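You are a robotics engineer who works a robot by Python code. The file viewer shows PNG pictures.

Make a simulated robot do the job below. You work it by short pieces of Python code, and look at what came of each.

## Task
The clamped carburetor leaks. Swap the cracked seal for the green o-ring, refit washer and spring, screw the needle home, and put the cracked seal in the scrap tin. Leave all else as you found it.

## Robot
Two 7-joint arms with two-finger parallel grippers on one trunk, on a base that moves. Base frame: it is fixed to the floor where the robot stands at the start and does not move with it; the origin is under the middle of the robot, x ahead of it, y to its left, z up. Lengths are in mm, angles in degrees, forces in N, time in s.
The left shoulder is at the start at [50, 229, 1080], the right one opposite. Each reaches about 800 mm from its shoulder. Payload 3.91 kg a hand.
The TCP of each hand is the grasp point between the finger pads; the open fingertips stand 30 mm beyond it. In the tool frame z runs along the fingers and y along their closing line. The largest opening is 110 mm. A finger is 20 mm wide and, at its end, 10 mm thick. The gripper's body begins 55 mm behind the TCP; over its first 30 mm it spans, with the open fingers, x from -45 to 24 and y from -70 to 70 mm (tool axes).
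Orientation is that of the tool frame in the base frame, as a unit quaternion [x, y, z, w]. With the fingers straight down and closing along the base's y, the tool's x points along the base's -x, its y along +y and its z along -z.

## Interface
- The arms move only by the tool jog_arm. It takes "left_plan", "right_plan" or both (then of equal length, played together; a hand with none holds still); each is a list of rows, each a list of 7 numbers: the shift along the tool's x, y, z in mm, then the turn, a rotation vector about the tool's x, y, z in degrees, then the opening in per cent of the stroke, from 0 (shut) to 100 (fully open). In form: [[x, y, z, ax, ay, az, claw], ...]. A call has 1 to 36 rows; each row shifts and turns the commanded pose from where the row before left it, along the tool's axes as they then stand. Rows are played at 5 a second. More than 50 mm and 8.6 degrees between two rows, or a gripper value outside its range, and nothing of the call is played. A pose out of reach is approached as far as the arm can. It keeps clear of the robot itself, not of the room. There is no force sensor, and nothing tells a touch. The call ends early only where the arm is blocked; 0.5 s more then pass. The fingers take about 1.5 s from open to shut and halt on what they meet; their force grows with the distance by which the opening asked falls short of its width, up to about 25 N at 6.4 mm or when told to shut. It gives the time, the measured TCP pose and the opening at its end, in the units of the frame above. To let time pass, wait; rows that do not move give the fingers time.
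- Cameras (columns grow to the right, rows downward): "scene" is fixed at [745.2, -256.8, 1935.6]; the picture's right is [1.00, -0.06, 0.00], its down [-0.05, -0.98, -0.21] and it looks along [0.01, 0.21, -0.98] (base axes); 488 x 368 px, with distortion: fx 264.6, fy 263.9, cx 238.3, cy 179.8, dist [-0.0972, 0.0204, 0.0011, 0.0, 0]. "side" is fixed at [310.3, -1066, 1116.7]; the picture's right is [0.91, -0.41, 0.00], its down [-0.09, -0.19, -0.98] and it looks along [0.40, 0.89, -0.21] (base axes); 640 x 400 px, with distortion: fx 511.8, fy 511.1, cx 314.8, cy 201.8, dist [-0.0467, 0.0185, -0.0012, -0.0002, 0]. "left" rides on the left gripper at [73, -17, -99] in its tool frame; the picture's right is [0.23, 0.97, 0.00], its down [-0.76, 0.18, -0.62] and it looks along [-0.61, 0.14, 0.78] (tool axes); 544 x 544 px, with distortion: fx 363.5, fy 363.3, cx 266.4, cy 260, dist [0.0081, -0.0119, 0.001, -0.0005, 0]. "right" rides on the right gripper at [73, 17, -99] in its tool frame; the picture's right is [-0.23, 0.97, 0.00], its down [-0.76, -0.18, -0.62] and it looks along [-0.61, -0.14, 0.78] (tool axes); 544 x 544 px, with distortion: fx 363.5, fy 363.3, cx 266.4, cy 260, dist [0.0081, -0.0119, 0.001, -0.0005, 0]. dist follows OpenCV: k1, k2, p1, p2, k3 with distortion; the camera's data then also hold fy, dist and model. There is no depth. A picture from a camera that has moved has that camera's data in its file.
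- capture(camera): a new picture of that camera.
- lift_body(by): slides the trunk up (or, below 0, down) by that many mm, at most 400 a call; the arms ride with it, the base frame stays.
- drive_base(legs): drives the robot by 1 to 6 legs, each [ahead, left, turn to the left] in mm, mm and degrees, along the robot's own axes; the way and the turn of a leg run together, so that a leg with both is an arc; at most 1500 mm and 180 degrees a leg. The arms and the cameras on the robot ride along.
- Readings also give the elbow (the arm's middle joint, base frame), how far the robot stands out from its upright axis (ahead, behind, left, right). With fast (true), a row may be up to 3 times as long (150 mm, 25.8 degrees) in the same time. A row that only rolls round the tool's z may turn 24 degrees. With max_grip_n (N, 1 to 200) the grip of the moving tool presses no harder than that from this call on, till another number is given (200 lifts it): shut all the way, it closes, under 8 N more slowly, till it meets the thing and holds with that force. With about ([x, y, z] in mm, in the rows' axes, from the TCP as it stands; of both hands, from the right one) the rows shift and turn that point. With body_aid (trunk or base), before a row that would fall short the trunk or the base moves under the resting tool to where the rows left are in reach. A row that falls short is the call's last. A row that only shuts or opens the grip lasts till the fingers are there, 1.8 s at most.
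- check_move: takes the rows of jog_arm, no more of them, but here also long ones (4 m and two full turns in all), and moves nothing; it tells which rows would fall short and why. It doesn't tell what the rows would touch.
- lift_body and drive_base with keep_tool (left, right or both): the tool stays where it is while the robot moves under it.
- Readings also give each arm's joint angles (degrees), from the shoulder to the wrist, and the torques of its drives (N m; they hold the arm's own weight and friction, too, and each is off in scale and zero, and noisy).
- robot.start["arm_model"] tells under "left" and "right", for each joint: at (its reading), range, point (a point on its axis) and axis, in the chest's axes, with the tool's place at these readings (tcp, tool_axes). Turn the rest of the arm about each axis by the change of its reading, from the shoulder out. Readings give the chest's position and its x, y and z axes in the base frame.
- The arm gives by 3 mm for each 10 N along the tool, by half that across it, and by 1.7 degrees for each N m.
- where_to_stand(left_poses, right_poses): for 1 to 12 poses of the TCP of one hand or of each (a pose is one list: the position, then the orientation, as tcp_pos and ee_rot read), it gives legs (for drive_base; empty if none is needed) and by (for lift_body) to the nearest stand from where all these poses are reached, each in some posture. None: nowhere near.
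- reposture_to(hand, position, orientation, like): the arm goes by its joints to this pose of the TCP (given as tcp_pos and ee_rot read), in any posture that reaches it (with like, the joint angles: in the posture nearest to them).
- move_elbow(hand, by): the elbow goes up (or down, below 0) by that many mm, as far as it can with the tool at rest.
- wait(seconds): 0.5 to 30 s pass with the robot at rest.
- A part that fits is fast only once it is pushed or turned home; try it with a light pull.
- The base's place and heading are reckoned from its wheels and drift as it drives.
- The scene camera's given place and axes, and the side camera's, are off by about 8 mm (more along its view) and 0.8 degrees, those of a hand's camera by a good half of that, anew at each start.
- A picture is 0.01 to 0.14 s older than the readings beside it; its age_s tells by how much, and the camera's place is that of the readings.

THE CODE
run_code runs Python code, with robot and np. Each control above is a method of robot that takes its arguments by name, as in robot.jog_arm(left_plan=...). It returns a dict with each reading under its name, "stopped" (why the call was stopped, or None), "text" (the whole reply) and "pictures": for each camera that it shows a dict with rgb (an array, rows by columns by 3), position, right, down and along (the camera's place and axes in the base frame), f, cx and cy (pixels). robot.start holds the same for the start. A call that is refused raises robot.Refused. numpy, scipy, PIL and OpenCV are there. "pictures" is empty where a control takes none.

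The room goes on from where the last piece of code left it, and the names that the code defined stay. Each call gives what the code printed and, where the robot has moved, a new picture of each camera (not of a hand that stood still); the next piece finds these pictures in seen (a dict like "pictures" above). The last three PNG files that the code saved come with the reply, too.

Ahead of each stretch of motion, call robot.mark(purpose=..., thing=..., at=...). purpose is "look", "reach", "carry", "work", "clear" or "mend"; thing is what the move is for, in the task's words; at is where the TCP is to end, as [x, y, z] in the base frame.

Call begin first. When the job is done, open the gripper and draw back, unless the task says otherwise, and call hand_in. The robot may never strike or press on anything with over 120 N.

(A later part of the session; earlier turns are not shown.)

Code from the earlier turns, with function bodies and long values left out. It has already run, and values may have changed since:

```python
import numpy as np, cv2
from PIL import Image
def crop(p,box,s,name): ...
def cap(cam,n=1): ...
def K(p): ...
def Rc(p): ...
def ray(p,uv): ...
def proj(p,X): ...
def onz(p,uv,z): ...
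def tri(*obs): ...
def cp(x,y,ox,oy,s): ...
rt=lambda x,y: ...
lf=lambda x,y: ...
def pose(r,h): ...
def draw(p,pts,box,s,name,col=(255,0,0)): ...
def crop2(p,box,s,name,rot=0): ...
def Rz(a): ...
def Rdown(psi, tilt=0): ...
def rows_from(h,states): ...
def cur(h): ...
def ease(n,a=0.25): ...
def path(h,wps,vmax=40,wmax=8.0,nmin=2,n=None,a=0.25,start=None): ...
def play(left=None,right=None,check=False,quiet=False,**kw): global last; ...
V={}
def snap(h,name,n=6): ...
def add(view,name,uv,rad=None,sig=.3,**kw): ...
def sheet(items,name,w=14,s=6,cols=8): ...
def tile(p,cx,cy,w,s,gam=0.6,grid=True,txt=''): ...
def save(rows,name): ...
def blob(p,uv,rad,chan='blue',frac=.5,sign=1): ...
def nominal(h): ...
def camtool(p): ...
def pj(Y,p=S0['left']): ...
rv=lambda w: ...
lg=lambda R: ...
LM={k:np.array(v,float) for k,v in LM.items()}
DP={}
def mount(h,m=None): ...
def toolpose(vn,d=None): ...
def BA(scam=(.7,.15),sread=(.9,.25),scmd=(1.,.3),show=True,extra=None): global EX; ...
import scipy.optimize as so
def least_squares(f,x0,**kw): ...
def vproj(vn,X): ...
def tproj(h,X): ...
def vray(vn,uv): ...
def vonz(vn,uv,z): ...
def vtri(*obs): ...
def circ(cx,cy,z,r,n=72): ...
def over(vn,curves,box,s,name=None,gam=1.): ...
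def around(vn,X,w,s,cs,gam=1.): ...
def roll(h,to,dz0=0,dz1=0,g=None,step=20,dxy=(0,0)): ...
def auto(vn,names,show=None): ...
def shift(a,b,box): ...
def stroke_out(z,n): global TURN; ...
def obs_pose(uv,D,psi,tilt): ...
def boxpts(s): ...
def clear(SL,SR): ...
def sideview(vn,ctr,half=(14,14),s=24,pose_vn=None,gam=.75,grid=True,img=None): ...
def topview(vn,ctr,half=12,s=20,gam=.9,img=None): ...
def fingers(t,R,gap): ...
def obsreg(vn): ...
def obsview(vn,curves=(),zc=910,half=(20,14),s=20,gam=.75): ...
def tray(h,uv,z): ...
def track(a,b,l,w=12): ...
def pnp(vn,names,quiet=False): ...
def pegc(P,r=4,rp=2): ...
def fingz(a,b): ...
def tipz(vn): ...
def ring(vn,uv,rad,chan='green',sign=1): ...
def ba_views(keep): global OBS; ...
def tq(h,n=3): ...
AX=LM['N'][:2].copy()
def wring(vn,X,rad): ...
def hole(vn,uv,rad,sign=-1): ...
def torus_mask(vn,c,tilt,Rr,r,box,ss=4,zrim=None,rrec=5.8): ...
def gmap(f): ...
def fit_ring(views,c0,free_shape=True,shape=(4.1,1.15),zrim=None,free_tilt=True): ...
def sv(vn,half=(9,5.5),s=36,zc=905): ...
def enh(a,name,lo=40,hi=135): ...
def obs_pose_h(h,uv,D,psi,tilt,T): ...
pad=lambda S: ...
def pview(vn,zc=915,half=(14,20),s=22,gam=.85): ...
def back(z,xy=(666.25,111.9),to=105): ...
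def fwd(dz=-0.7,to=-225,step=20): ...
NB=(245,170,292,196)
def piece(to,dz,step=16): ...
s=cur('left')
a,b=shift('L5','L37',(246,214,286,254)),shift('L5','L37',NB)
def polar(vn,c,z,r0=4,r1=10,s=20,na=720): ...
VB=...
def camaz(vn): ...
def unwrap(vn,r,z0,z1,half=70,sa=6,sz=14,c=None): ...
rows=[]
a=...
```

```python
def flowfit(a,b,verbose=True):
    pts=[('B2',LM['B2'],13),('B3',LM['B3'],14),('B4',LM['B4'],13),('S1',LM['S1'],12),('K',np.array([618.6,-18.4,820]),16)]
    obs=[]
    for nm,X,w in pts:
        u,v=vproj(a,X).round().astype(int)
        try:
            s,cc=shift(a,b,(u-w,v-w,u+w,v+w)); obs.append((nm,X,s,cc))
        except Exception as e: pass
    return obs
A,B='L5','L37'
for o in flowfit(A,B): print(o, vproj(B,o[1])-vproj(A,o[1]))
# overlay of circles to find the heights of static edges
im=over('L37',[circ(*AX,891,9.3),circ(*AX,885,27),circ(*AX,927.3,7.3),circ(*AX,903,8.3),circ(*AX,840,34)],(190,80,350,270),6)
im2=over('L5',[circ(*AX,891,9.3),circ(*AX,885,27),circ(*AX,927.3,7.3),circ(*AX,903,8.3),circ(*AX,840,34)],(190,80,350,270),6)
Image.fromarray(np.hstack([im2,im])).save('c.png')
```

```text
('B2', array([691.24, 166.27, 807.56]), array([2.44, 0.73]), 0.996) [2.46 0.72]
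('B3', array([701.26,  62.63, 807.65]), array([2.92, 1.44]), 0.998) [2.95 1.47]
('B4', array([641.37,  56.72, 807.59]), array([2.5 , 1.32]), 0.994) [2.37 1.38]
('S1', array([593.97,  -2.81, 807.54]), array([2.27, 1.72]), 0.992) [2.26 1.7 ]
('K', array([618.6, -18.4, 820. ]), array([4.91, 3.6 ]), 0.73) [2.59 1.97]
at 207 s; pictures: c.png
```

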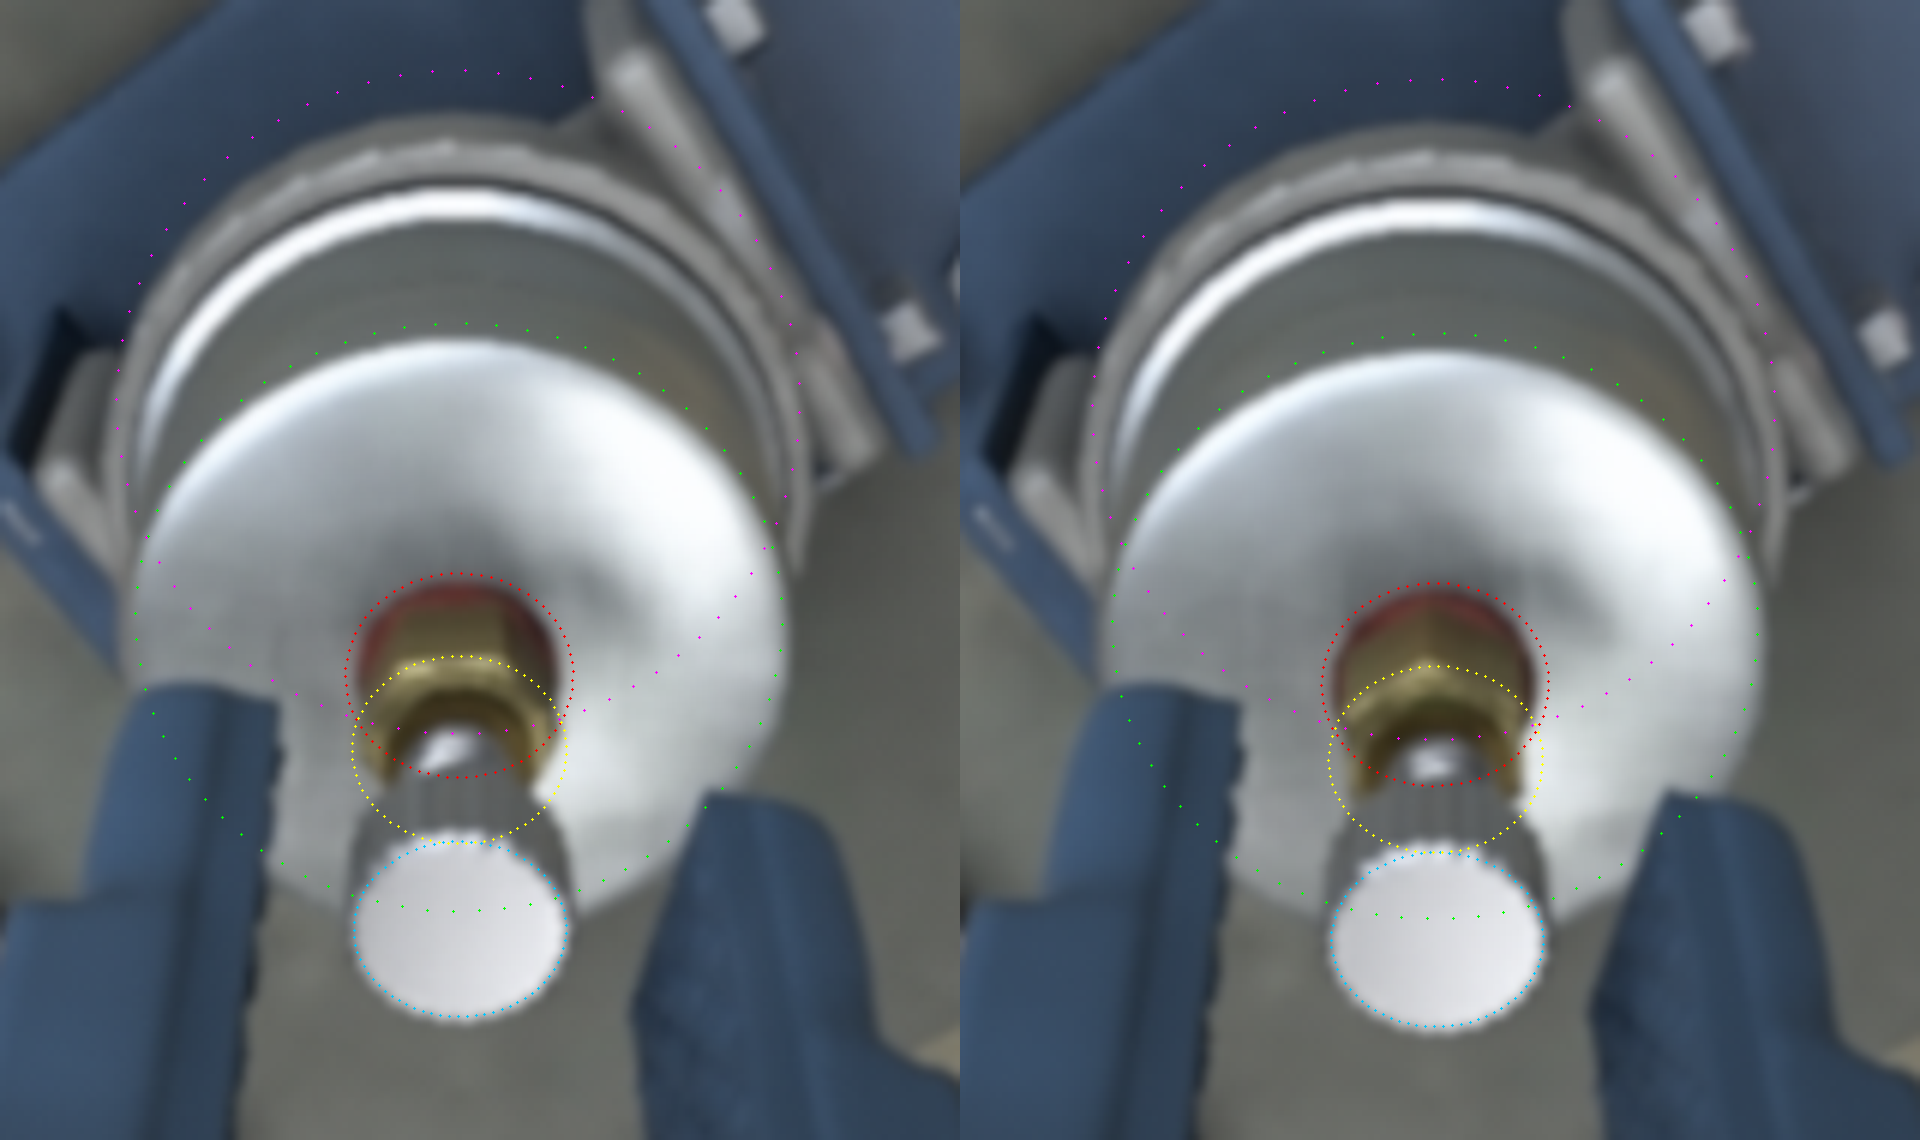

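```python
from scipy.ndimage import map_coordinates as mc, gaussian_filter as gfl
def dense(A,B,patches,head):
    GA=gfl(V[A]['f32'].mean(2),.7); GB=gfl(V[B]['f32'].mean(2),.7)
    def pts(box,z):
        u,v=np.meshgrid(np.arange(box[0],box[2]),np.arange(box[1],box[3])); uv=np.c_[u.ravel(),v.ravel()].astype(float)
        X=np.array([vonz(A,q,z) for q in uv]); return uv,X
    D=[pts(b,z) for b,z in patches]; H=pts(*head)
    d0=DP[B].copy(); tc,M=mount('left')
    def res1(uv,X,d):
        t,R=toolpose(B,d); q=pj(((X-t)@R-tc)@M.T); a=GA[uv[:,1].astype(int),uv[:,0].astype(int)]; b=mc(GB,[q[:,1],q[:,0]],order=3,prefilter=True)
        Z=np.c_[b,np.ones(len(b))]; k=np.linalg.lstsq(Z,a,rcond=None)[0]; return a-Z@k
    s=so.least_squares(lambda x:np.concatenate([res1(uv,X,d0+x) for uv,X in D]),np.zeros(6),loss='soft_l1',f_scale=2,x_scale=[1,1,1,.2,.2,.2],diff_step=None,jac='3-point')
    d=d0+s.x; az=np.radians(camaz(A)); e=np.array([-np.sin(az),np.cos(az),0])
    h=so.least_squares(lambda x:res1(H[0],H[1]+x[0]*e+np.array([0,0,x[1]]),d),np.zeros(2),loss='soft_l1',f_scale=2,jac='3-point')
    return toolpose(B,d)[0].round(2),np.std(s.fun).round(2),h.x.round(3),np.std(h.fun).round(2)
def bx(X,w):
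    u,v=vproj('L5',X).round().astype(int); return (u-w,v-w,u+w,v+w)
PA=[(bx(LM['B2'],11),807.6),(bx(LM['B3'],12),807.6),(bx(LM['B4'],11),807.6),(bx(LM['S1'],10),807.6),
    ((245,132,290,146),887),((216,148,232,168),887),((300,146,318,166),887),((310,180,326,205),887),((236,220,246,234),888),((287,222,296,234),888),((250,173,282,178),891),((240,105,290,120),860),((288,82,345,150),850)]
print(vonz('L5',np.array([266.,235.]),927.3))
for B in ['L37','L9','L12','L14','L16']:
    P_=PA if B=='L37' else PA[:8]+PA[9:]
    print(B,dense('L5',B,P_,((249,236,284,254),927.3)),dense('L5',B,P_,((249,214,284,254),927.3))[2:])
```

```text
[665.9  111.84 927.3 ]
L37 (array([666.59, 112.12, 947.48]), np.float64(3.52), array([-0.02, -0.08]), np.float64(2.63)) (array([-0.01, -0.13]), np.float64(4.15))
L9 (array([666.03, 112.17, 948.36]), np.float64(4.49), array([-0.03,  0.53]), np.float64(3.6)) (array([-0.07,  0.49]), np.float64(6.93))
L12 (array([665.98, 112.31, 948.87]), np.float64(4.56), array([-0.01,  1.29]), np.float64(3.92)) (array([-0.04,  1.26]), np.float64(7.39))
L14 (array([665.97, 112.32, 949.4 ]), np.float64(4.23), array([-0.01,  2.06]), np.float64(4.07)) (array([-0.04,  2.05]), np.float64(7.46))
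L16 (array([665.89, 111.94, 949.49]), np.float64(4.73), array([-0.01,  2.75]), np.float64(3.84)) (array([-0.08,  2.73]), np.float64(7.38))
at 207 s; pictures: none, as the robot has not moved
```

```python
def hexphase(vn,z=892.3,r0=6.6,r1=8.2,half=60):
    az=camaz(vn); a=np.radians(az+np.arange(-half,half,.5)); rr=np.arange(r0,r1,.1)
    X=np.stack([AX[0]+rr[:,None]*np.cos(a),AX[1]+rr[:,None]*np.sin(a),np.full((len(rr),len(a)),z)],-1)
    uv=vproj(vn,X).astype(np.float32); im=cv2.remap(V[vn]['f32'].astype(np.float32),uv[...,0],uv[...,1],cv2.INTER_CUBIC)
    red=((im[...,0]-im[...,1])/im.sum(2)).mean(0); u=a-a.mean()
    Z=np.c_[np.cos(6*a),np.sin(6*a),np.ones(len(a)),u,u**2]; k=np.linalg.lstsq(Z,red,rcond=None)[0]
    return (np.degrees(np.arctan2(-k[1],-k[0]))/6)%60,np.hypot(k[0],k[1]),red
for k in ['L5','L6','L9','L12','L14','L16','L17','L24','L25','L26','L27','L28','L29','L30','L31','L32','L33','L34','L35','L36','L37']:
    print(k,round(camaz(k)),[(round(p[0],1),round(p[1],4)) for p in (hexphase(k,z) for z in (891.5,892.3,893))])
ims=[]
for k in ['L5','L31','L32','L37']:
    g=np.arange(-11,11,1/20); Xg,Yg=np.meshgrid(g,-g); row=[]
    for z in (892.3,902.5):
        X=np.stack([AX[0]+Xg,AX[1]+Yg,np.full(Xg.shape,z)],-1); uv=vproj(k,X).astype(np.float32)
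        row.append((255*(np.clip(cv2.remap(V[k]['f32'].astype(np.float32),uv[...,0],uv[...,1],cv2.INTER_CUBIC),0,255)/255)**.7).astype(np.uint8))
    ims.append(np.vstack(row))
save([ims],'c.png')
```

```text
L5 -29 [(np.float64(6.0), np.float64(0.0325)), (np.float64(6.2), np.float64(0.0291)), (np.float64(6.4), np.float64(0.0226))]
L6 -28 [(np.float64(5.7), np.float64(0.0285)), (np.float64(6.8), np.float64(0.0263)), (np.float64(7.7), np.float64(0.0213))]
L9 -32 [(np.float64(5.8), np.float64(0.0328)), (np.float64(6.2), np.float64(0.0312)), (np.float64(6.6), np.float64(0.0255))]
L12 -32 [(np.float64(9.2), np.float64(0.031)), (np.float64(9.4), np.float64(0.0288)), (np.float64(9.8), np.float64(0.0231))]
L14 -31 [(np.float64(7.0), np.float64(0.0323)), (np.float64(6.6), np.float64(0.0302)), (np.float64(6.6), np.float64(0.0246))]
L16 -32 [(np.float64(7.7), np.float64(0.0277)), (np.float64(7.5), np.float64(0.0254)), (np.float64(7.9), np.float64(0.02))]
L17 -62 [(np.float64(5.7), np.float64(0.0237)), (np.float64(6.0), np.float64(0.0257)), (np.float64(6.3), np.float64(0.0241))]
L24 -62 [(np.float64(8.9), np.float64(0.0181)), (np.float64(9.2), np.float64(0.0227)), (np.float64(9.3), np.float64(0.0231))]
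L25 -32 [(np.float64(7.2), np.float64(0.0329)), (np.float64(7.1), np.float64(0.0282)), (np.float64(7.3), np.float64(0.0214))]
L26 -62 [(np.float64(6.5), np.float64(0.0309)), (np.float64(6.6), np.float64(0.0341)), (np.float64(6.6), np.float64(0.0333))]
L27 -32 [(np.float64(4.9), np.float64(0.0243)), (np.float64(5.2), np.float64(0.0235)), (np.float64(5.5), np.float64(0.0191))]
L28 -61 [(np.float64(6.0), np.float64(0.0366)), (np.float64(5.8), np.float64(0.0376)), (np.float64(5.6), np.float64(0.0347))]
L29 -32 [(np.float64(6.4), np.float64(0.0237)), (np.float64(7.0), np.float64(0.0226)), (np.float64(7.7), np.float64(0.0183))]
L30 -61 [(np.float64(5.2), np.float64(0.0276)), (np.float64(5.5), np.float64(0.0291)), (np.float64(6.0), np.float64(0.0272))]
L31 -32 [(np.float64(6.7), np.float64(0.0263)), (np.float64(7.0), np.float64(0.0259)), (np.float64(6.9), np.float64(0.0226))]
L32 -61 [(np.float64(7.2), np.float64(0.0346)), (np.float64(7.5), np.float64(0.0358)), (np.float64(7.8), np.float64(0.0333))]
L33 -172 [(np.float64(8.7), np.float64(0.0214)), (np.float64(9.3), np.float64(0.0217)), (np.float64(9.2), np.float64(0.0192))]
L34 79 [(np.float64(40.0), np.float64(0.0217)), (np.float64(38.4), np.float64(0.0274)), (np.float64(37.8), np.float64(0.0297))]
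L35 38 [(np.float64(32.6), np.float64(0.0201)), (np.float64(32.1), np.float64(0.0245)), (np.float64(32.0), np.float64(0.0252))]
L36 -28 [(np.float64(38.0), np.float64(0.0339)), (np.float64(37.9), np.float64(0.0327)), (np.float64(38.3), np.float64(0.0275))]
L37 -28 [(np.float64(34.2), np.float64(0.0296)), (np.float64(34.5), np.float64(0.0294)), (np.float64(34.9), np.float64(0.0251))]
at 207 s; pictures: c.png
```

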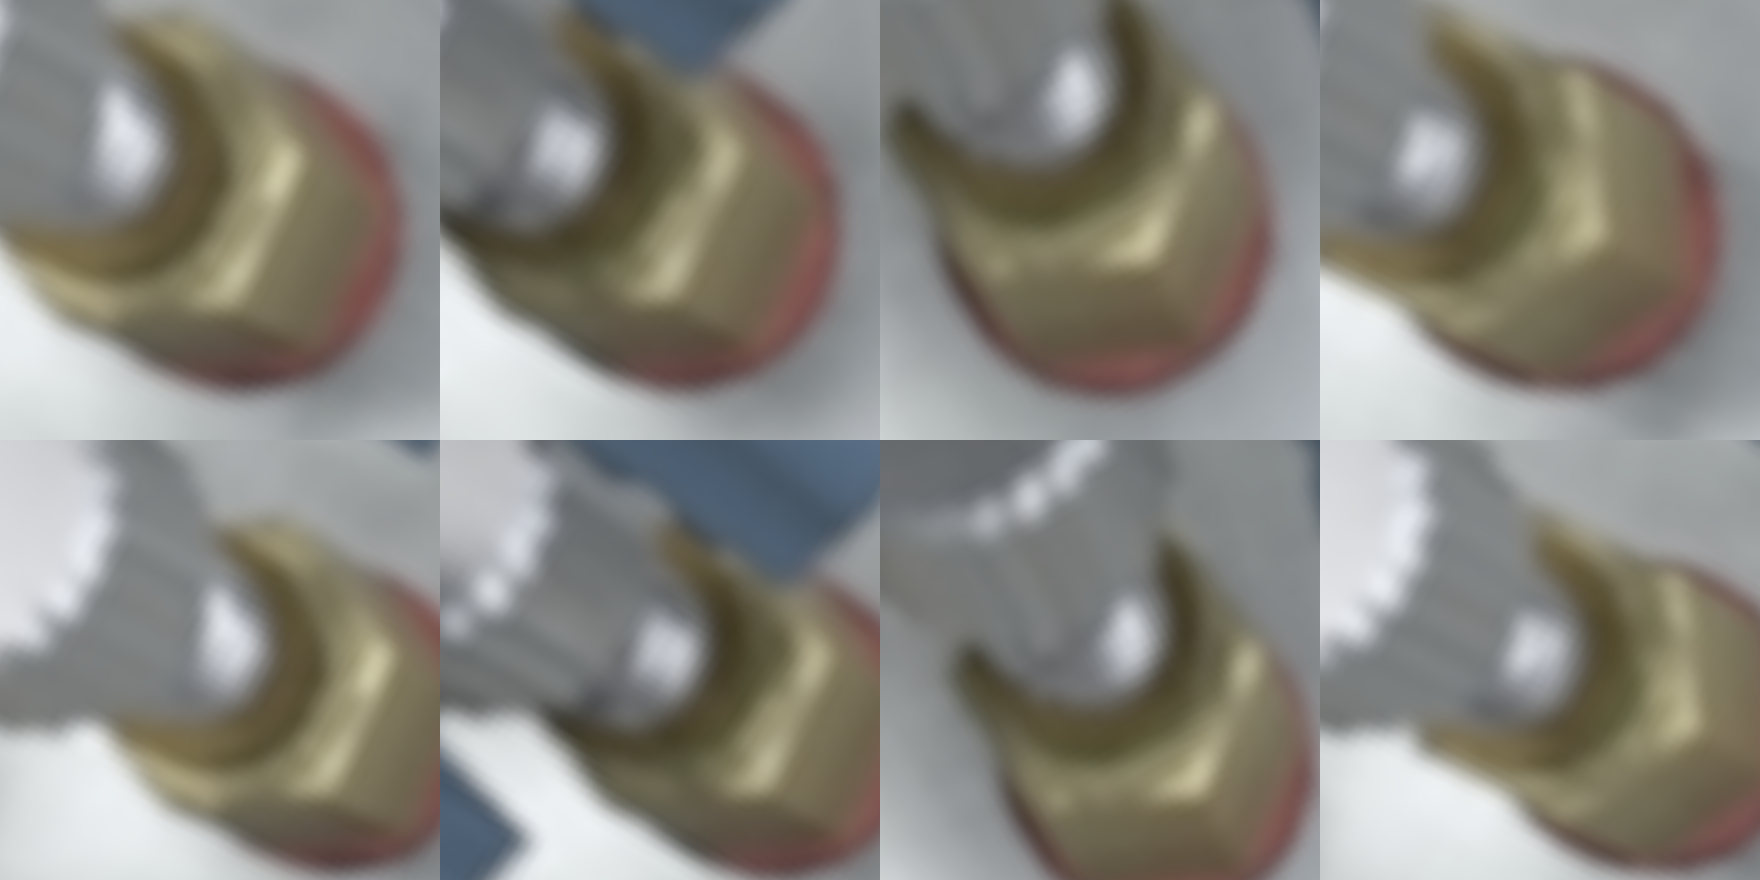

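```python
snap('right','P14',24); snap('left','L38',24); pnp('L38',['B2','B3','B4'])
def pnut(vn,s=36): 
    im=sideview(vn,[AX[0],AX[1],898],(11,9),s,pose_vn='P1',gam=.8).astype(float)
    return im.astype(np.uint8)
def enh(im):
    g=im.astype(float).mean(2); lo,hi=np.percentile(g[250:520,150:640],[1,99]); o=np.clip((g-lo)/(hi-lo)*220+15,0,255).astype(np.uint8); return np.dstack([o]*3)
a=[pnut(k) for k in ['P12','P14']]
save([a,[enh(x) for x in a]],'a.png')
def gt(vn,cx,cy,w=26,s=16):
    g=V[vn]['f32']@np.array([.299,.587,.114]); a=cv2.resize(g[cy-w:cy+w,cx-w:cx+w].astype(np.float32),None,fx=s,fy=s,interpolation=cv2.INTER_LANCZOS4)
    return np.clip((a-30)*1.5,0,255).astype(np.uint8)
save([[gt('L5',266,197),gt('L38',269,199)]],'c.png')
```

```text
L38 tool [666.53 112.18 947.55] -cmd [0.43 0.28 0.05] rot [0.15 0.07 0.1 ] px 0.08
at 207 s; pictures: a.png, c.png
```

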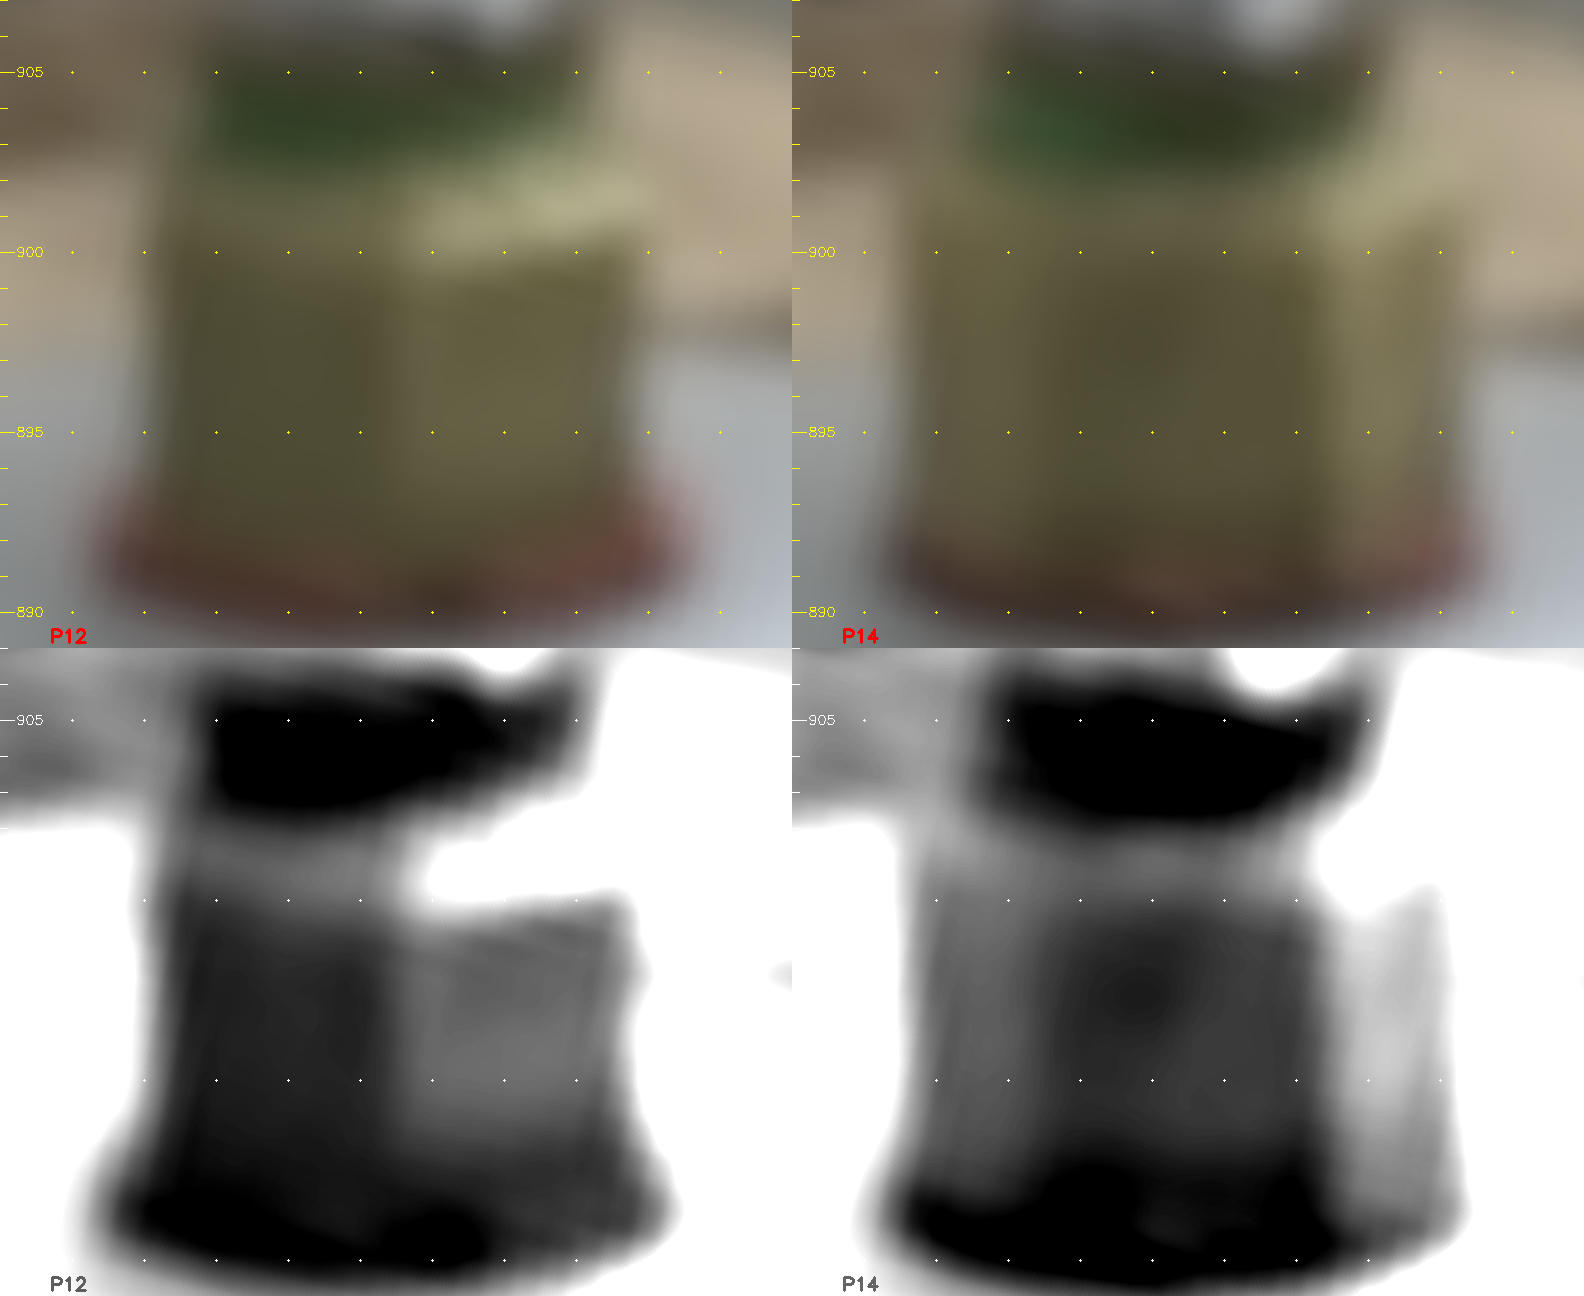

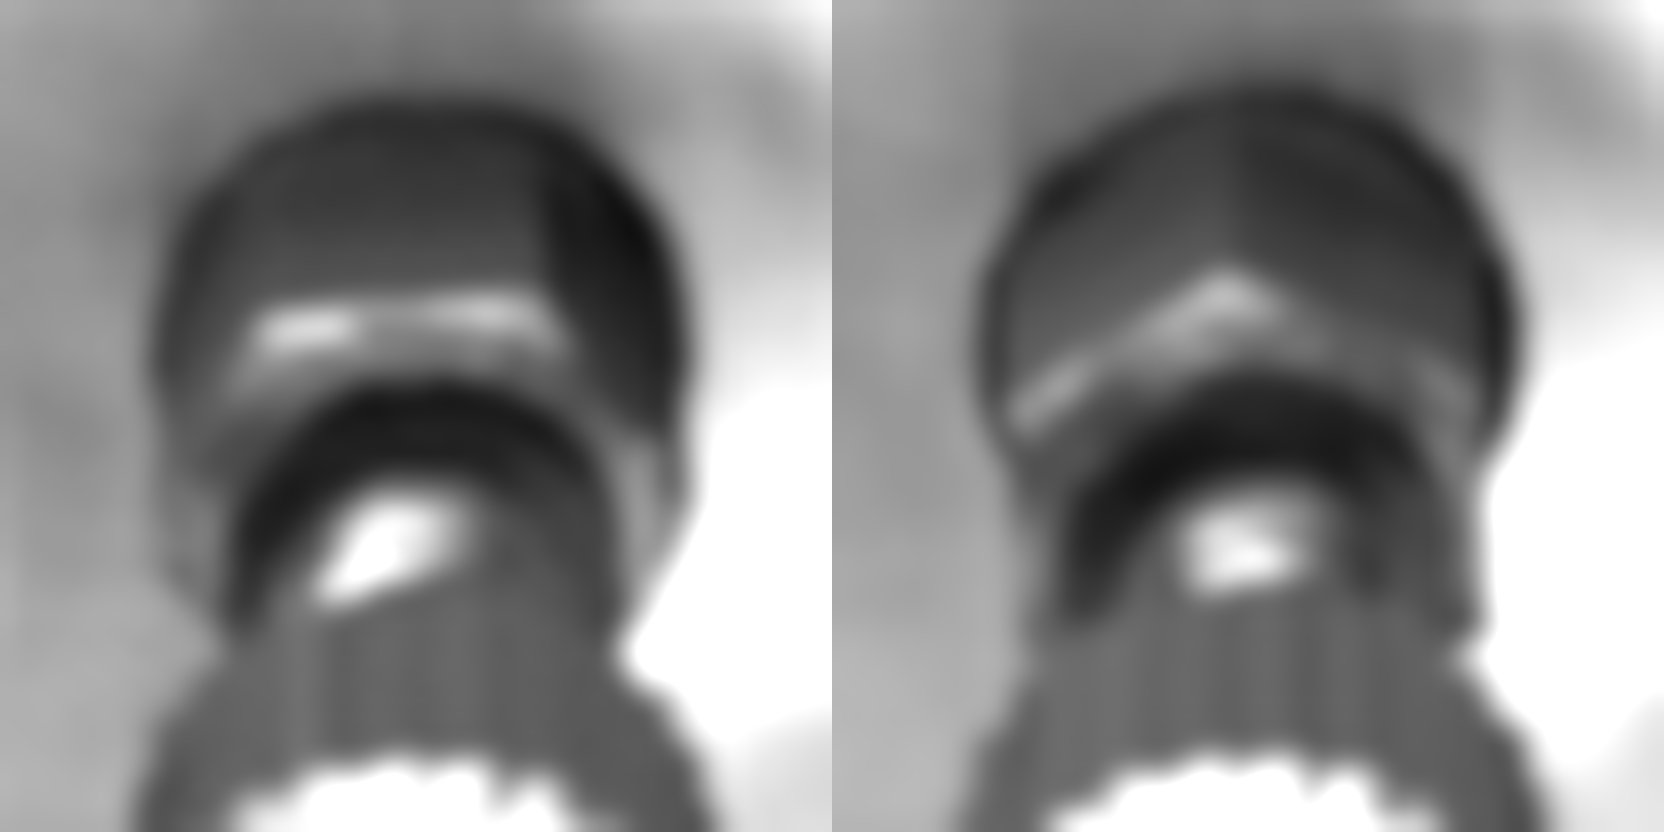

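```python
from scipy.special import erf
def prof(vn,pv,zs,xs,r=None,w=None):
    # brightness along a horizontal line, on the cylinder r (by angle) or on the plane through the axis (by mm)
    g=(V[vn]['f32']@np.array([.299,.587,.114])); out=[]
    for z in zs:
        if r is None:
            e=np.array([-np.sin(w),np.cos(w)]); X=np.c_[AX[0]+xs*e[0],AX[1]+xs*e[1],np.full(len(xs),z)]
        else: X=np.c_[AX[0]+r*np.cos(np.radians(xs)),AX[1]+r*np.sin(np.radians(xs)),np.full(len(xs),z)]
        uv=vproj(pv,X); out.append(mc(g,[uv[:,1],uv[:,0]],order=3))
    return np.mean(out,0)
def edge(xs,y,x0,hw,sg):
    for it in range(3):
        m=np.abs(xs-x0)<hw
        def f(p,ret=False):
            Z=np.c_[erf((xs[m]-p[0])/(sg*1.414)),np.ones(m.sum())]; k=np.linalg.lstsq(Z,y[m],rcond=None)[0]; return k[0] if ret else Z@k-y[m]
        p=so.least_squares(f,[x0]).x; x0=p[0]
    return x0,f(p,True)
t,R=toolpose('P1'); tc,M=mount('right'); cp=t+R@tc; w=np.arctan2(cp[1]-AX[1],cp[0]-AX[0]); D=np.hypot(*(cp[:2]-AX)); print('az',np.degrees(w),'D',D,cp)
xs=np.arange(-11,11,.05); Rn=7.6
for k in ['P1','P2','P3','P4','P5','P6','P7','P8','P9','P10','P11','P12','P13','P14']:
    y=prof(k,'P1',np.arange(894.5,897,.25),xs,w=w); y2=prof(k,'P1',np.arange(894.5,898.5,.25),xs,w=w)
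    l=edge(xs,y,-7.2,1.3,.45)[0]; r_=edge(xs,y,7.2,1.3,.45)[0]; c=(l+r_)/2
    es=[edge(xs,y2,x0,1.3,.45) for x0 in ([-4,4] if k in('P13','P14') else [0])]
    ang=[so.brentq(lambda a:Rn*np.sin(a)*D/(D-Rn*np.cos(a))-(e[0]-c),-1,1) for e in es]
    print(k,'sil',round(l,2),round(r_,2),'w',round(r_-l,2),'edges',[(round(e[0]-c,2),round(e[1],1)) for e in es],'deg',np.degrees(ang).round(1))
print()
for k in ['L5','L6','L9','L12','L14','L16','L17','L24','L25','L26','L27','L28','L29','L30','L31','L32','L33','L34','L35','L36','L37','L38']:
    az=camaz(k); a=az+np.arange(-55,55,.25); y=prof(k,k,np.arange(894,899,.25),a,r=7.6)
    base=6.5 if int(k[1:])<34 else 36.5
    cs=[base+60*i for i in range(-4,4) if abs(base+60*i-az)<40]
    print(k,round(az),[(round(e[0]%60,1),round(e[1],1)) for e in (edge(a,y,c,9,3.2) for c in cs)])
```

```text
az -115.34250672492577 D 288.4539446454253 [ 542.53 -148.97  972.75]
P1 sil -6.96 6.86 w 13.82 edges [(np.float64(0.13), np.float64(7.0))] deg [1.]
P2 sil -6.89 6.95 w 13.85 edges [(np.float64(0.09), np.float64(6.5))] deg [0.7]
P3 sil -6.94 6.92 w 13.86 edges [(np.float64(0.11), np.float64(6.8))] deg [0.8]
P4 sil -6.89 6.92 w 13.82 edges [(np.float64(0.16), np.float64(6.6))] deg [1.2]
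P5 sil -6.9 6.87 w 13.76 edges [(np.float64(0.16), np.float64(6.8))] deg [1.1]
P6 sil -6.86 6.96 w 13.82 edges [(np.float64(0.11), np.float64(7.8))] deg [0.8]
P7 sil -7.16 6.6 w 13.76 edges [(np.float64(0.11), np.float64(6.8))] deg [0.8]
P8 sil -6.87 6.94 w 13.81 edges [(np.float64(0.08), np.float64(7.6))] deg [0.6]
P9 sil -6.99 6.86 w 13.85 edges [(np.float64(0.15), np.float64(6.2))] deg [1.1]
P10 sil -7.02 6.72 w 13.74 edges [(np.float64(-0.02), np.float64(8.3))] deg [-0.1]
P11 sil -6.64 7.08 w 13.72 edges [(np.float64(0.28), np.float64(5.5))] deg [2.]
P12 sil -7.0 6.78 w 13.77 edges [(np.float64(0.07), np.float64(8.4))] deg [0.5]
P13 sil -8.0 7.8 w 15.79 edges [(np.float64(-4.05), np.float64(-5.7)), (np.float64(4.02), np.float64(16.4))] deg [-31.4  31.1]
P14 sil -7.99 7.8 w 15.8 edges [(np.float64(-4.08), np.float64(-5.4)), (np.float64(4.01), np.float64(16.1))] deg [-31.7  31.1]

L5 -29 [(np.float64(3.6), np.float64(11.7)), (np.float64(1.0), np.float64(2.7))]
L6 -28 [(np.float64(3.0), np.float64(10.3)), (np.float64(59.4), np.float64(2.6))]
L9 -32 [(np.float64(3.2), np.float64(9.3)), (np.float64(11.2), np.float64(-2.4))]
L12 -32 [(np.float64(3.9), np.float64(10.2)), (np.float64(12.7), np.float64(-2.8))]
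L14 -31 [(np.float64(4.6), np.float64(9.1)), (np.float64(59.8), np.float64(3.0))]
L16 -32 [(np.float64(4.1), np.float64(9.4)), (np.float64(0.0), np.float64(3.0))]
L17 -62 [(np.float64(5.7), np.float64(7.4))]
L24 -62 [(np.float64(8.4), np.float64(9.1))]
L25 -32 [(np.float64(4.5), np.float64(9.4)), (np.float64(1.8), np.float64(3.4))]
L26 -62 [(np.float64(7.3), np.float64(8.0))]
L27 -32 [(np.float64(3.1), np.float64(14.3)), (np.float64(12.4), np.float64(-2.7))]
L28 -61 [(np.float64(5.3), np.float64(7.4))]
L29 -32 [(np.float64(5.2), np.float64(14.4)), (np.float64(0.3), np.float64(2.7))]
L30 -61 [(np.float64(7.1), np.float64(6.9))]
L31 -32 [(np.float64(4.7), np.float64(10.4)), (np.float64(2.4), np.float64(3.0))]
L32 -61 [(np.float64(6.7), np.float64(7.4))]
L33 -172 [(np.float64(12.2), np.float64(-2.4))]
L34 79 [(np.float64(38.4), np.float64(-7.2))]
L35 38 [(np.float64(35.1), np.float64(-3.3))]
L36 -28 [(np.float64(34.2), np.float64(4.7))]
L37 -28 [(np.float64(34.2), np.float64(6.6))]
L38 -28 [(np.float64(34.3), np.float64(6.7))]
at 207 s; pictures: none, as the robot has not moved
```

```python
def face(vn,pv,nrm,dc=(0,0),s=30):
    n=np.array([np.cos(np.radians(nrm)),np.sin(np.radians(nrm))]); e=np.array([-n[1],n[0]])
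    a=np.arange(-4,4,1/s); z=np.arange(901,892,-1/s); A,Z=np.meshgrid(a,z)
    X=np.stack([AX[0]+dc[0]+7*n[0]+A*e[0],AX[1]+dc[1]+7*n[1]+A*e[1],Z],-1); uv=vproj(pv,X).astype(np.float32)
    g=(V[vn]['f32']@np.array([.299,.587,.114])).astype(np.float32); return cv2.remap(g,uv[...,0],uv[...,1],cv2.INTER_CUBIC)
def show(g,txt):
    c=g[45:200,40:200]; yy,xx=np.mgrid[:g.shape[0],:g.shape[1]]; Zm=np.c_[np.ones(c.size),xx[45:200,40:200].ravel(),yy[45:200,40:200].ravel()]
    k=np.linalg.lstsq(Zm,c.ravel(),rcond=None)[0]; o=g/(k[0]+0*k[1]*xx+k[1]*120+k[2]*120)-1
    o=np.clip(128+o*1400,0,255).astype(np.uint8); o=np.dstack([o]*3); cv2.putText(o,txt,(3,16),0,.5,(255,0,0),2); return cv2.copyMakeBorder(o,2,2,2,2,0)
bef=['P1','P2','P3','P4','P5','P6','P8','P9','P10','P12']
r1=[show(np.mean([face(k,'P1',n) for k in bef],0),'before %d'%n) for n in (-144.5,-84.5)]+[show(face('P14','P1',-115.5),'after -115')]+[show(face('P14','P1',-55.5),'after -55'),show(face('P14','P1',-175.5),'after -175')]
r2=[show(np.mean([face(k,k,-24.5) for k in ['L5','L9','L12','L14','L16']],0),'L bef -24'),show(np.mean([face(k,k,-84.5) for k in ['L26','L28','L30','L32']],0),'L bef -84'),show(np.mean([face(k,k,-24.5) for k in ['L26','L28','L30','L32']],0),'L bef -24'),show(face('L38','L38',-55.5),'L aft -55'),show(face('L38','L38',4.5),'L aft 4')]
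save([r1,r2],'a.png')
```

```text
at 207 s; pictures: a.png
```

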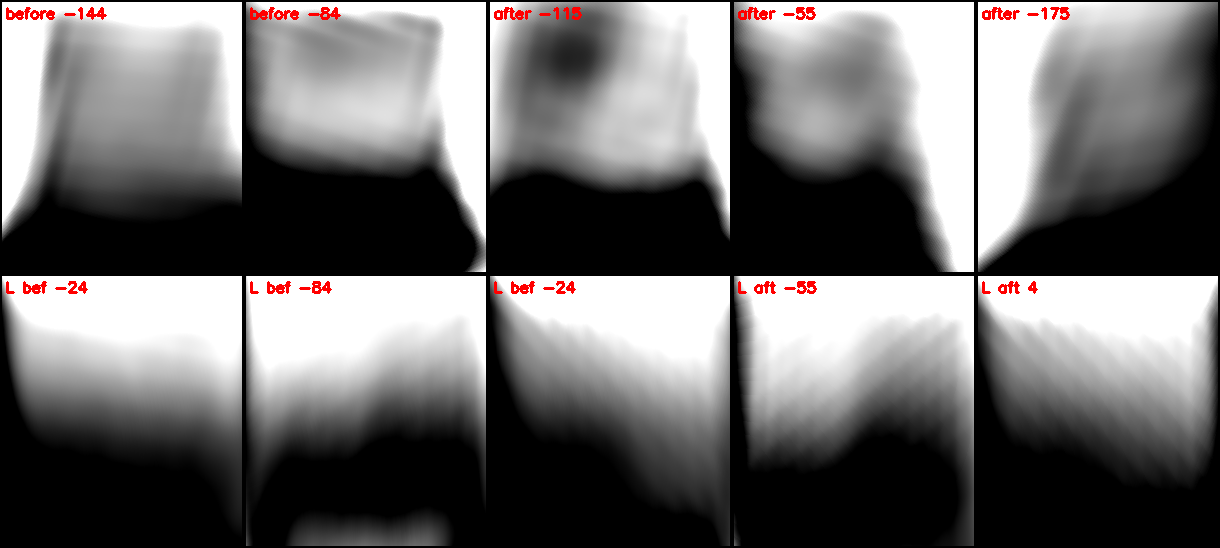

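```python
def lum(vn): return (V[vn]['f32']@np.array([.299,.587,.114]))
def plane(vn,xs,zs,off=(0,0)):
    e=np.array([-np.sin(w),np.cos(w)]); A,Z=np.meshgrid(xs+off[0],zs+off[1])
    X=np.stack([AX[0]+A*e[0],AX[1]+A*e[1],Z],-1); uv=vproj('P1',X); return mc(lum(vn),[uv[...,1],uv[...,0]],order=3)
def reg(a,b,xs,zs,x0=(0,0),only_z=False,fixx=0):
    T=plane(a,xs,zs).ravel()
    def f(p):
        B=plane(b,xs,zs,(fixx,p[0]) if only_z else p).ravel(); Z=np.c_[B,np.ones(len(B))]; return T-Z@np.linalg.lstsq(Z,T,rcond=None)[0]
    s=so.least_squares(f,[x0[1]] if only_z else x0,jac='3-point'); return s.x,np.std(s.fun)
ref='P12'
for k in ['P4','P5','P6','P7','P8','P9','P10','P11','P12','P13','P14']:
    b,_=reg(ref,k,np.arange(-34,34,.6),np.arange(850,888,.6))
    zs=np.arange(922,937,.05); y=plane(k,np.arange(6.0,7.2,.2)+b[0],zs+b[1]).mean(1); i=y.argmax(); m=np.abs(zs-zs[i])<1.0; wv=np.clip(y[m]-y[m].min(),0,None)
    zs2=np.arange(896,904,.05); 
    print(k,'cam shift',b.round(2),'head rim z',round((zs[m]*wv).sum()/wv.sum(),2))
for B in ['L10','L25','L27','L29','L31','L36']:
    if B not in DP: pnp(B,['B2','B3','B4'])
    print(B,dense('L6',B,PA[:8]+PA[11:],((258,240,276,254),927.3))[2:],dense('L6',B,PA[:8]+PA[11:],((258,214,276,254),927.3))[2:])
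```

```text
P4 cam shift [-0.03  0.18] head rim z 932.36
P5 cam shift [-0.03 -0.13] head rim z 930.21
P6 cam shift [ 0.14 -0.26] head rim z 929.97
P7 cam shift [-0.33 -0.17] head rim z 929.51
P8 cam shift [0.14 0.1 ] head rim z 929.31
P9 cam shift [-0.1  -0.29] head rim z 928.79
P10 cam shift [-0.06 -0.32] head rim z 928.59
P11 cam shift [ 0.24 -1.04] head rim z 928.13
P12 cam shift [0. 0.] head rim z 927.83
P13 cam shift [-0.14 -0.19] head rim z 927.63
P14 cam shift [-0.14 -0.19] head rim z 927.63
L10 tool [665.7  111.86 948.81] -cmd [-0.3  -0.24  0.31] rot [ 0.13 -0.05 -0.18] px 0.09
L10 (array([0.44, 0.58]), np.float64(5.13)) (array([0.51, 0.64]), np.float64(9.0))
L25 (array([0.56, 2.34]), np.float64(5.66)) (array([0.64, 2.42]), np.float64(10.36))
L27 (array([0.33, 1.63]), np.float64(4.2)) (array([0.42, 1.65]), np.float64(8.35))
L29 (array([0.31, 0.86]), np.float64(5.35)) (array([0.52, 0.88]), np.float64(8.27))
L31 (array([0.24, 0.09]), np.float64(4.58)) (array([0.4 , 0.11]), np.float64(8.01))
L36 (array([-0.22, -0.04]), np.float64(3.07)) (array([-0.45, -0.09]), np.float64(7.47))
at 207 s; pictures: none, as the robot has not moved
```

```python
for j in robot.start['arm_model']['left'] if isinstance(robot.start['arm_model']['left'],list) else [robot.start['arm_model']['left']]: print(j)
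a=sideview('P14',[AX[0],AX[1],910],(36,30),15,pose_vn='P1',gam=.6)
b=sideview('P2',[AX[0],AX[1],910],(36,30),15,pose_vn='P1',gam=.6)
Image.fromarray(a).save('a.png')
Image.fromarray(V['P14']['rgb']).resize((1088,1088),Image.BICUBIC).save('b.png')
```

```text
{'at': [99.47, 37.71, -71.59, 77.91, 92.67, -115.17, 42.04], 'range': [[-66.0, 170.0], [-23.0, 147.0], [-147.0, 147.0], [2.0, 144.0], [-164.0, 164.0], [-115.0, 115.0], [-172.0, 172.0]], 'point': [[50.0, 164.6, 0.0], [50.0, 229.0, 0.0], [122.6, 285.9, 12.1], [302.3, 403.6, 48.5], [380.0, 360.6, 90.1], [517.1, 237.0, 176.9], [517.1, 237.0, 121.9]], 'axis': [[0.0, -1.0, 0.0], [-0.1645, 0.0, 0.9864], [-0.7803, -0.6117, -0.1301], [0.3466, -0.2499, -0.9041], [-0.6725, 0.6058, -0.4252], [-0.6694, -0.7429, 0.0002], [0.0002, 0.0001, 1.0]], 'slides': [False, False, False, False, False, False, False], 'tcp': [517.1, 237.0, -13.1], 'tool_axes': [[-1.0, -0.0004, 0.0002], [-0.0004, 1.0, -0.0001], [-0.0002, -0.0001, -1.0]]}
at 207 s; pictures: a.png, b.png
```

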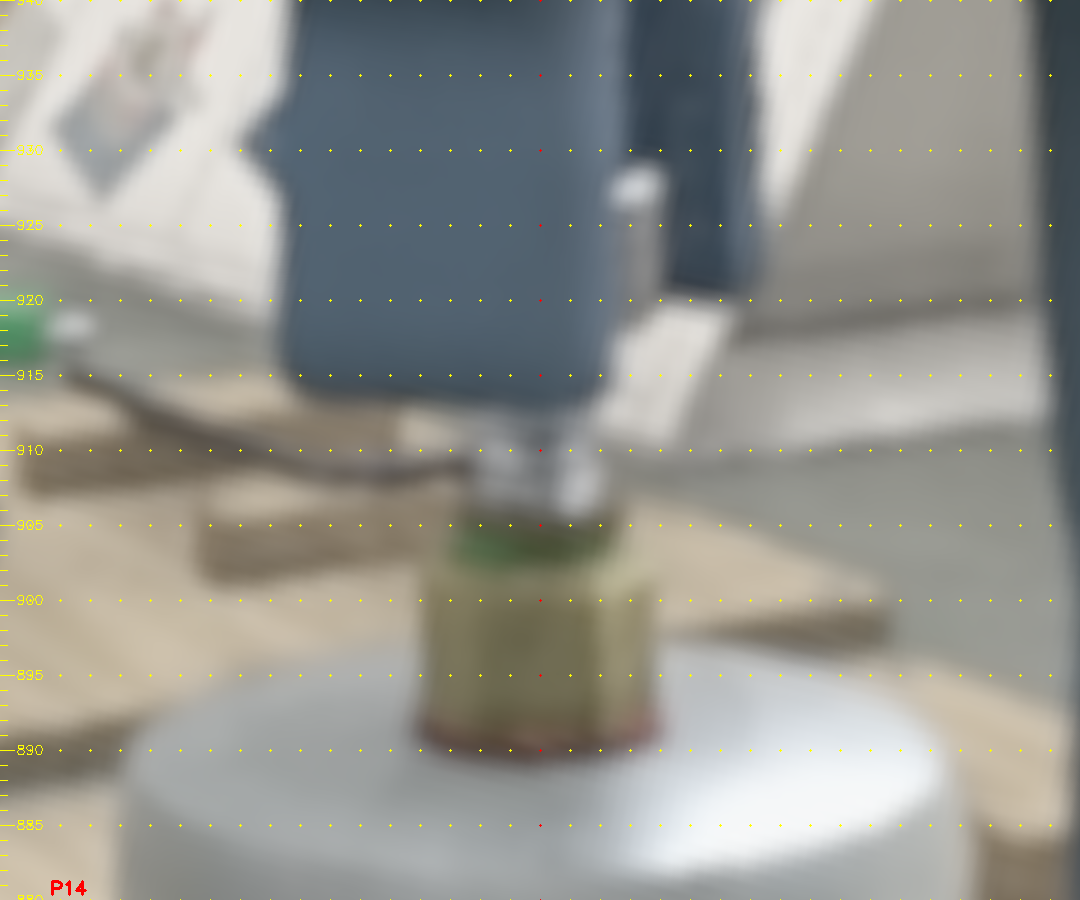

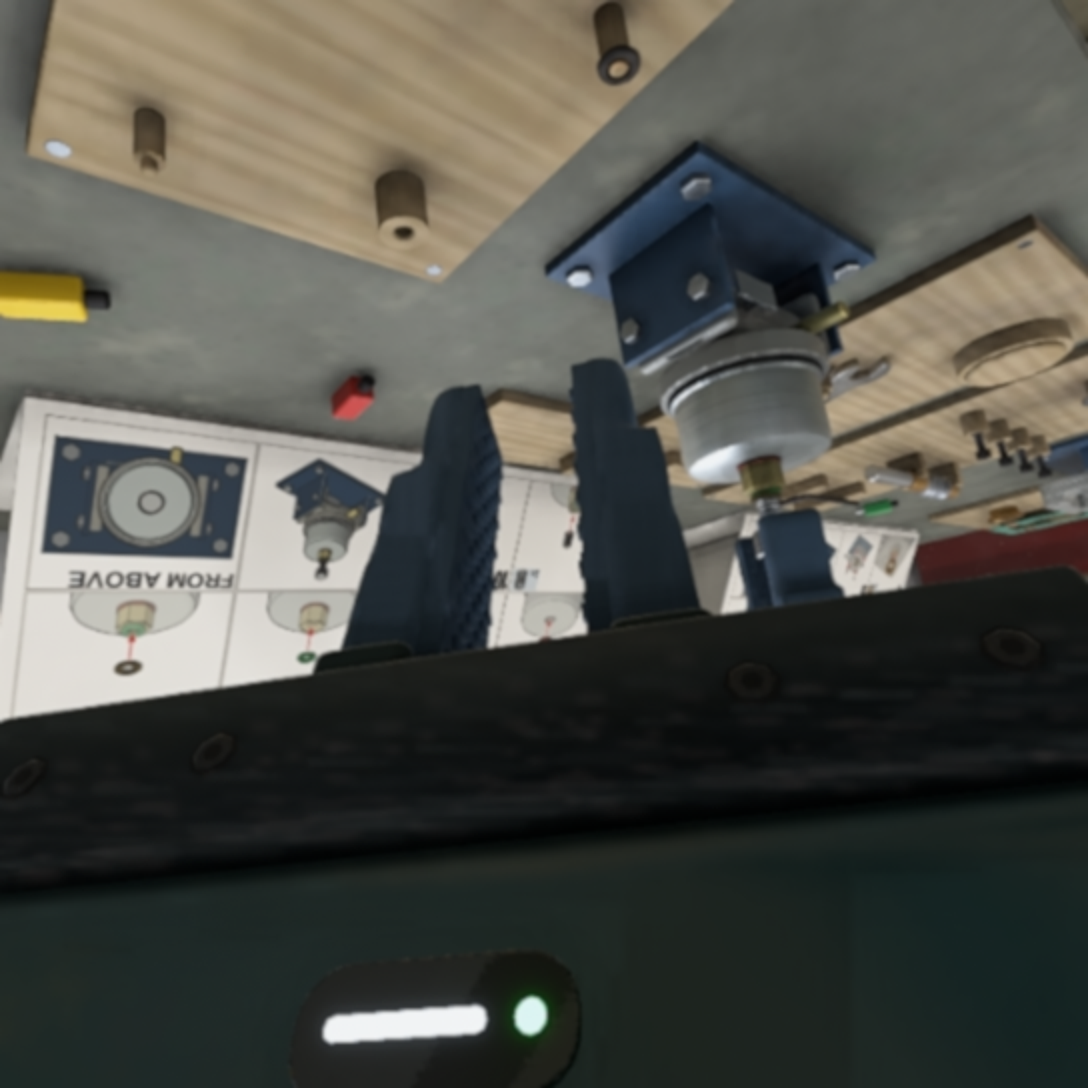

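```python
def nutpose(psi,xo=-19.7,z=923.7,t=27,g=22,c=(0,0)):
    return np.array([AX[0]+c[0]+xo*np.cos(np.radians(psi)),AX[1]+c[1]+xo*np.sin(np.radians(psi)),z,psi,t,g])
def mendpath(psi1=-85.5,n=24):
    s0=cur('left'); u=ease(n,.25); S=[]
    for k in u:
        psi=s0[3]+(psi1-s0[3])*k; kz=k**1.5
        S.append(nutpose(psi,-19.7*k,s0[2]+(926.5-s0[2])*kz,27*k,26-4*k,c=(0.1*(1-k),0.2*(1-k))))
    return np.array(S)
S=mendpath(); print(np.abs(np.array(rows_from('left',S))).max(0)); print(np.linalg.norm(np.array(rows_from('left',S))[:,3:6],axis=1).max())
T=np.array([nutpose(p) for p in np.linspace(-85.5,-61.5,5)])
play(left=np.vstack([S,T]),check=True)
print(clear(np.vstack([S,T]),[cur('right')]*29))
# lowest finger corner along the way
for s in np.vstack([S,T[:1]])[::3]:
    R=Rdown(s[3],s[4]); P=np.array([s[:3]+R@[x,y,31.3] for x in(-10,10) for y in (-12,12)]); print(s.round(1),'low',P[:,2].min().round(1))
```

```text
[ 1.44  2.17  1.13  2.81  1.5   7.55 25.98]
7.730065798555663
29 rows every row is in reach
[ 74.  75.  77.  76.  73.  68.  68.  69.  73.  78.  86.  95. 106. 118. 125. 128. 131. 134. 132. 126. 122. 119. 117. 117. 117. 109. 102.  95.  89.]
[ 666.2  111.9  947.5 -221.4    0.1   26. ] low 916.2
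[ 667.3  111.1  947.1 -211.9    2.    25.7] low 915.4
[ 670.4  111.   945.3 -191.6    6.    25.1] low 913.1
[ 673.6  113.3  942.4 -168.9   10.5   24.4] low 909.8
[ 675.1  117.9  938.8 -146.1   15.    23.8] low 906.0
[ 673.9  123.7  934.6 -123.4   19.5   23.1] low 901.8
[ 669.4  128.8  930.  -101.3   23.9   22.5] low 897.4
[665.3 131.1 927.1 -88.   26.5  22.1] low 894.6
[664.5 131.4 923.7 -85.5  27.   22. ] low 891.3
at 207 s; pictures: scene, side
```

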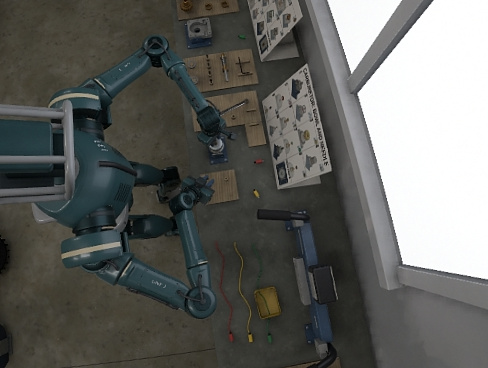

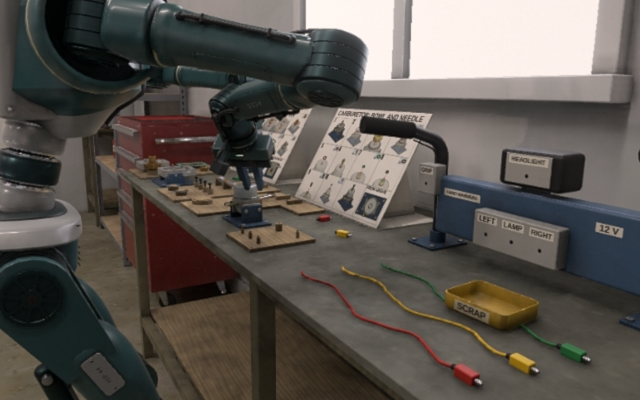

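```python
robot.mark(purpose='mend',thing='bowl nut that turned along with the needle',at=[664.5,131.4,923.7])
S=mendpath(); S[:,5]=np.r_[np.full(18,28.),np.linspace(27,22,6)]
r=play(left=S)
snap('left','L39',10); snap('right','P15',10)
for l in ['B1','B2','B3','B4','S1','S4','K']: print(l,vproj('L39',LM[l]).round(0))
Image.fromarray(sideview('P15',[AX[0],AX[1],910],(36,30),15,pose_vn='P1',gam=.6)).save('a.png')
Image.fromarray(V['L39']['rgb']).resize((1088,1088),Image.BICUBIC).save('b.png')
```

```text
stopped None clock 212.0 rows 24
left cmd [664.46 131.36 926.5  -85.5   27.    22.  ] read [665.  131.6 927.7] err [0.54 0.24 1.2 ] rot [ 0.16  0.22 -0.14] gap 24.0
   q [72.5, 50.6, -85.4, 105.3, 96.0, -64.5, -45.8] tq [12.0, 0.87, 6.01, 2.48, 0.24, 0.51, 0.1] chest [262.2, -78.0, 1194.4]
B1 [241. -32.]
B2 [376.   5.]
B3 [308. 158.]
B4 [223. 140.]
S1 [152. 174.]
S4 [316. 206.]
K [268. 234.]
at 212 s; pictures: scene, left, side, a.png, b.png
```

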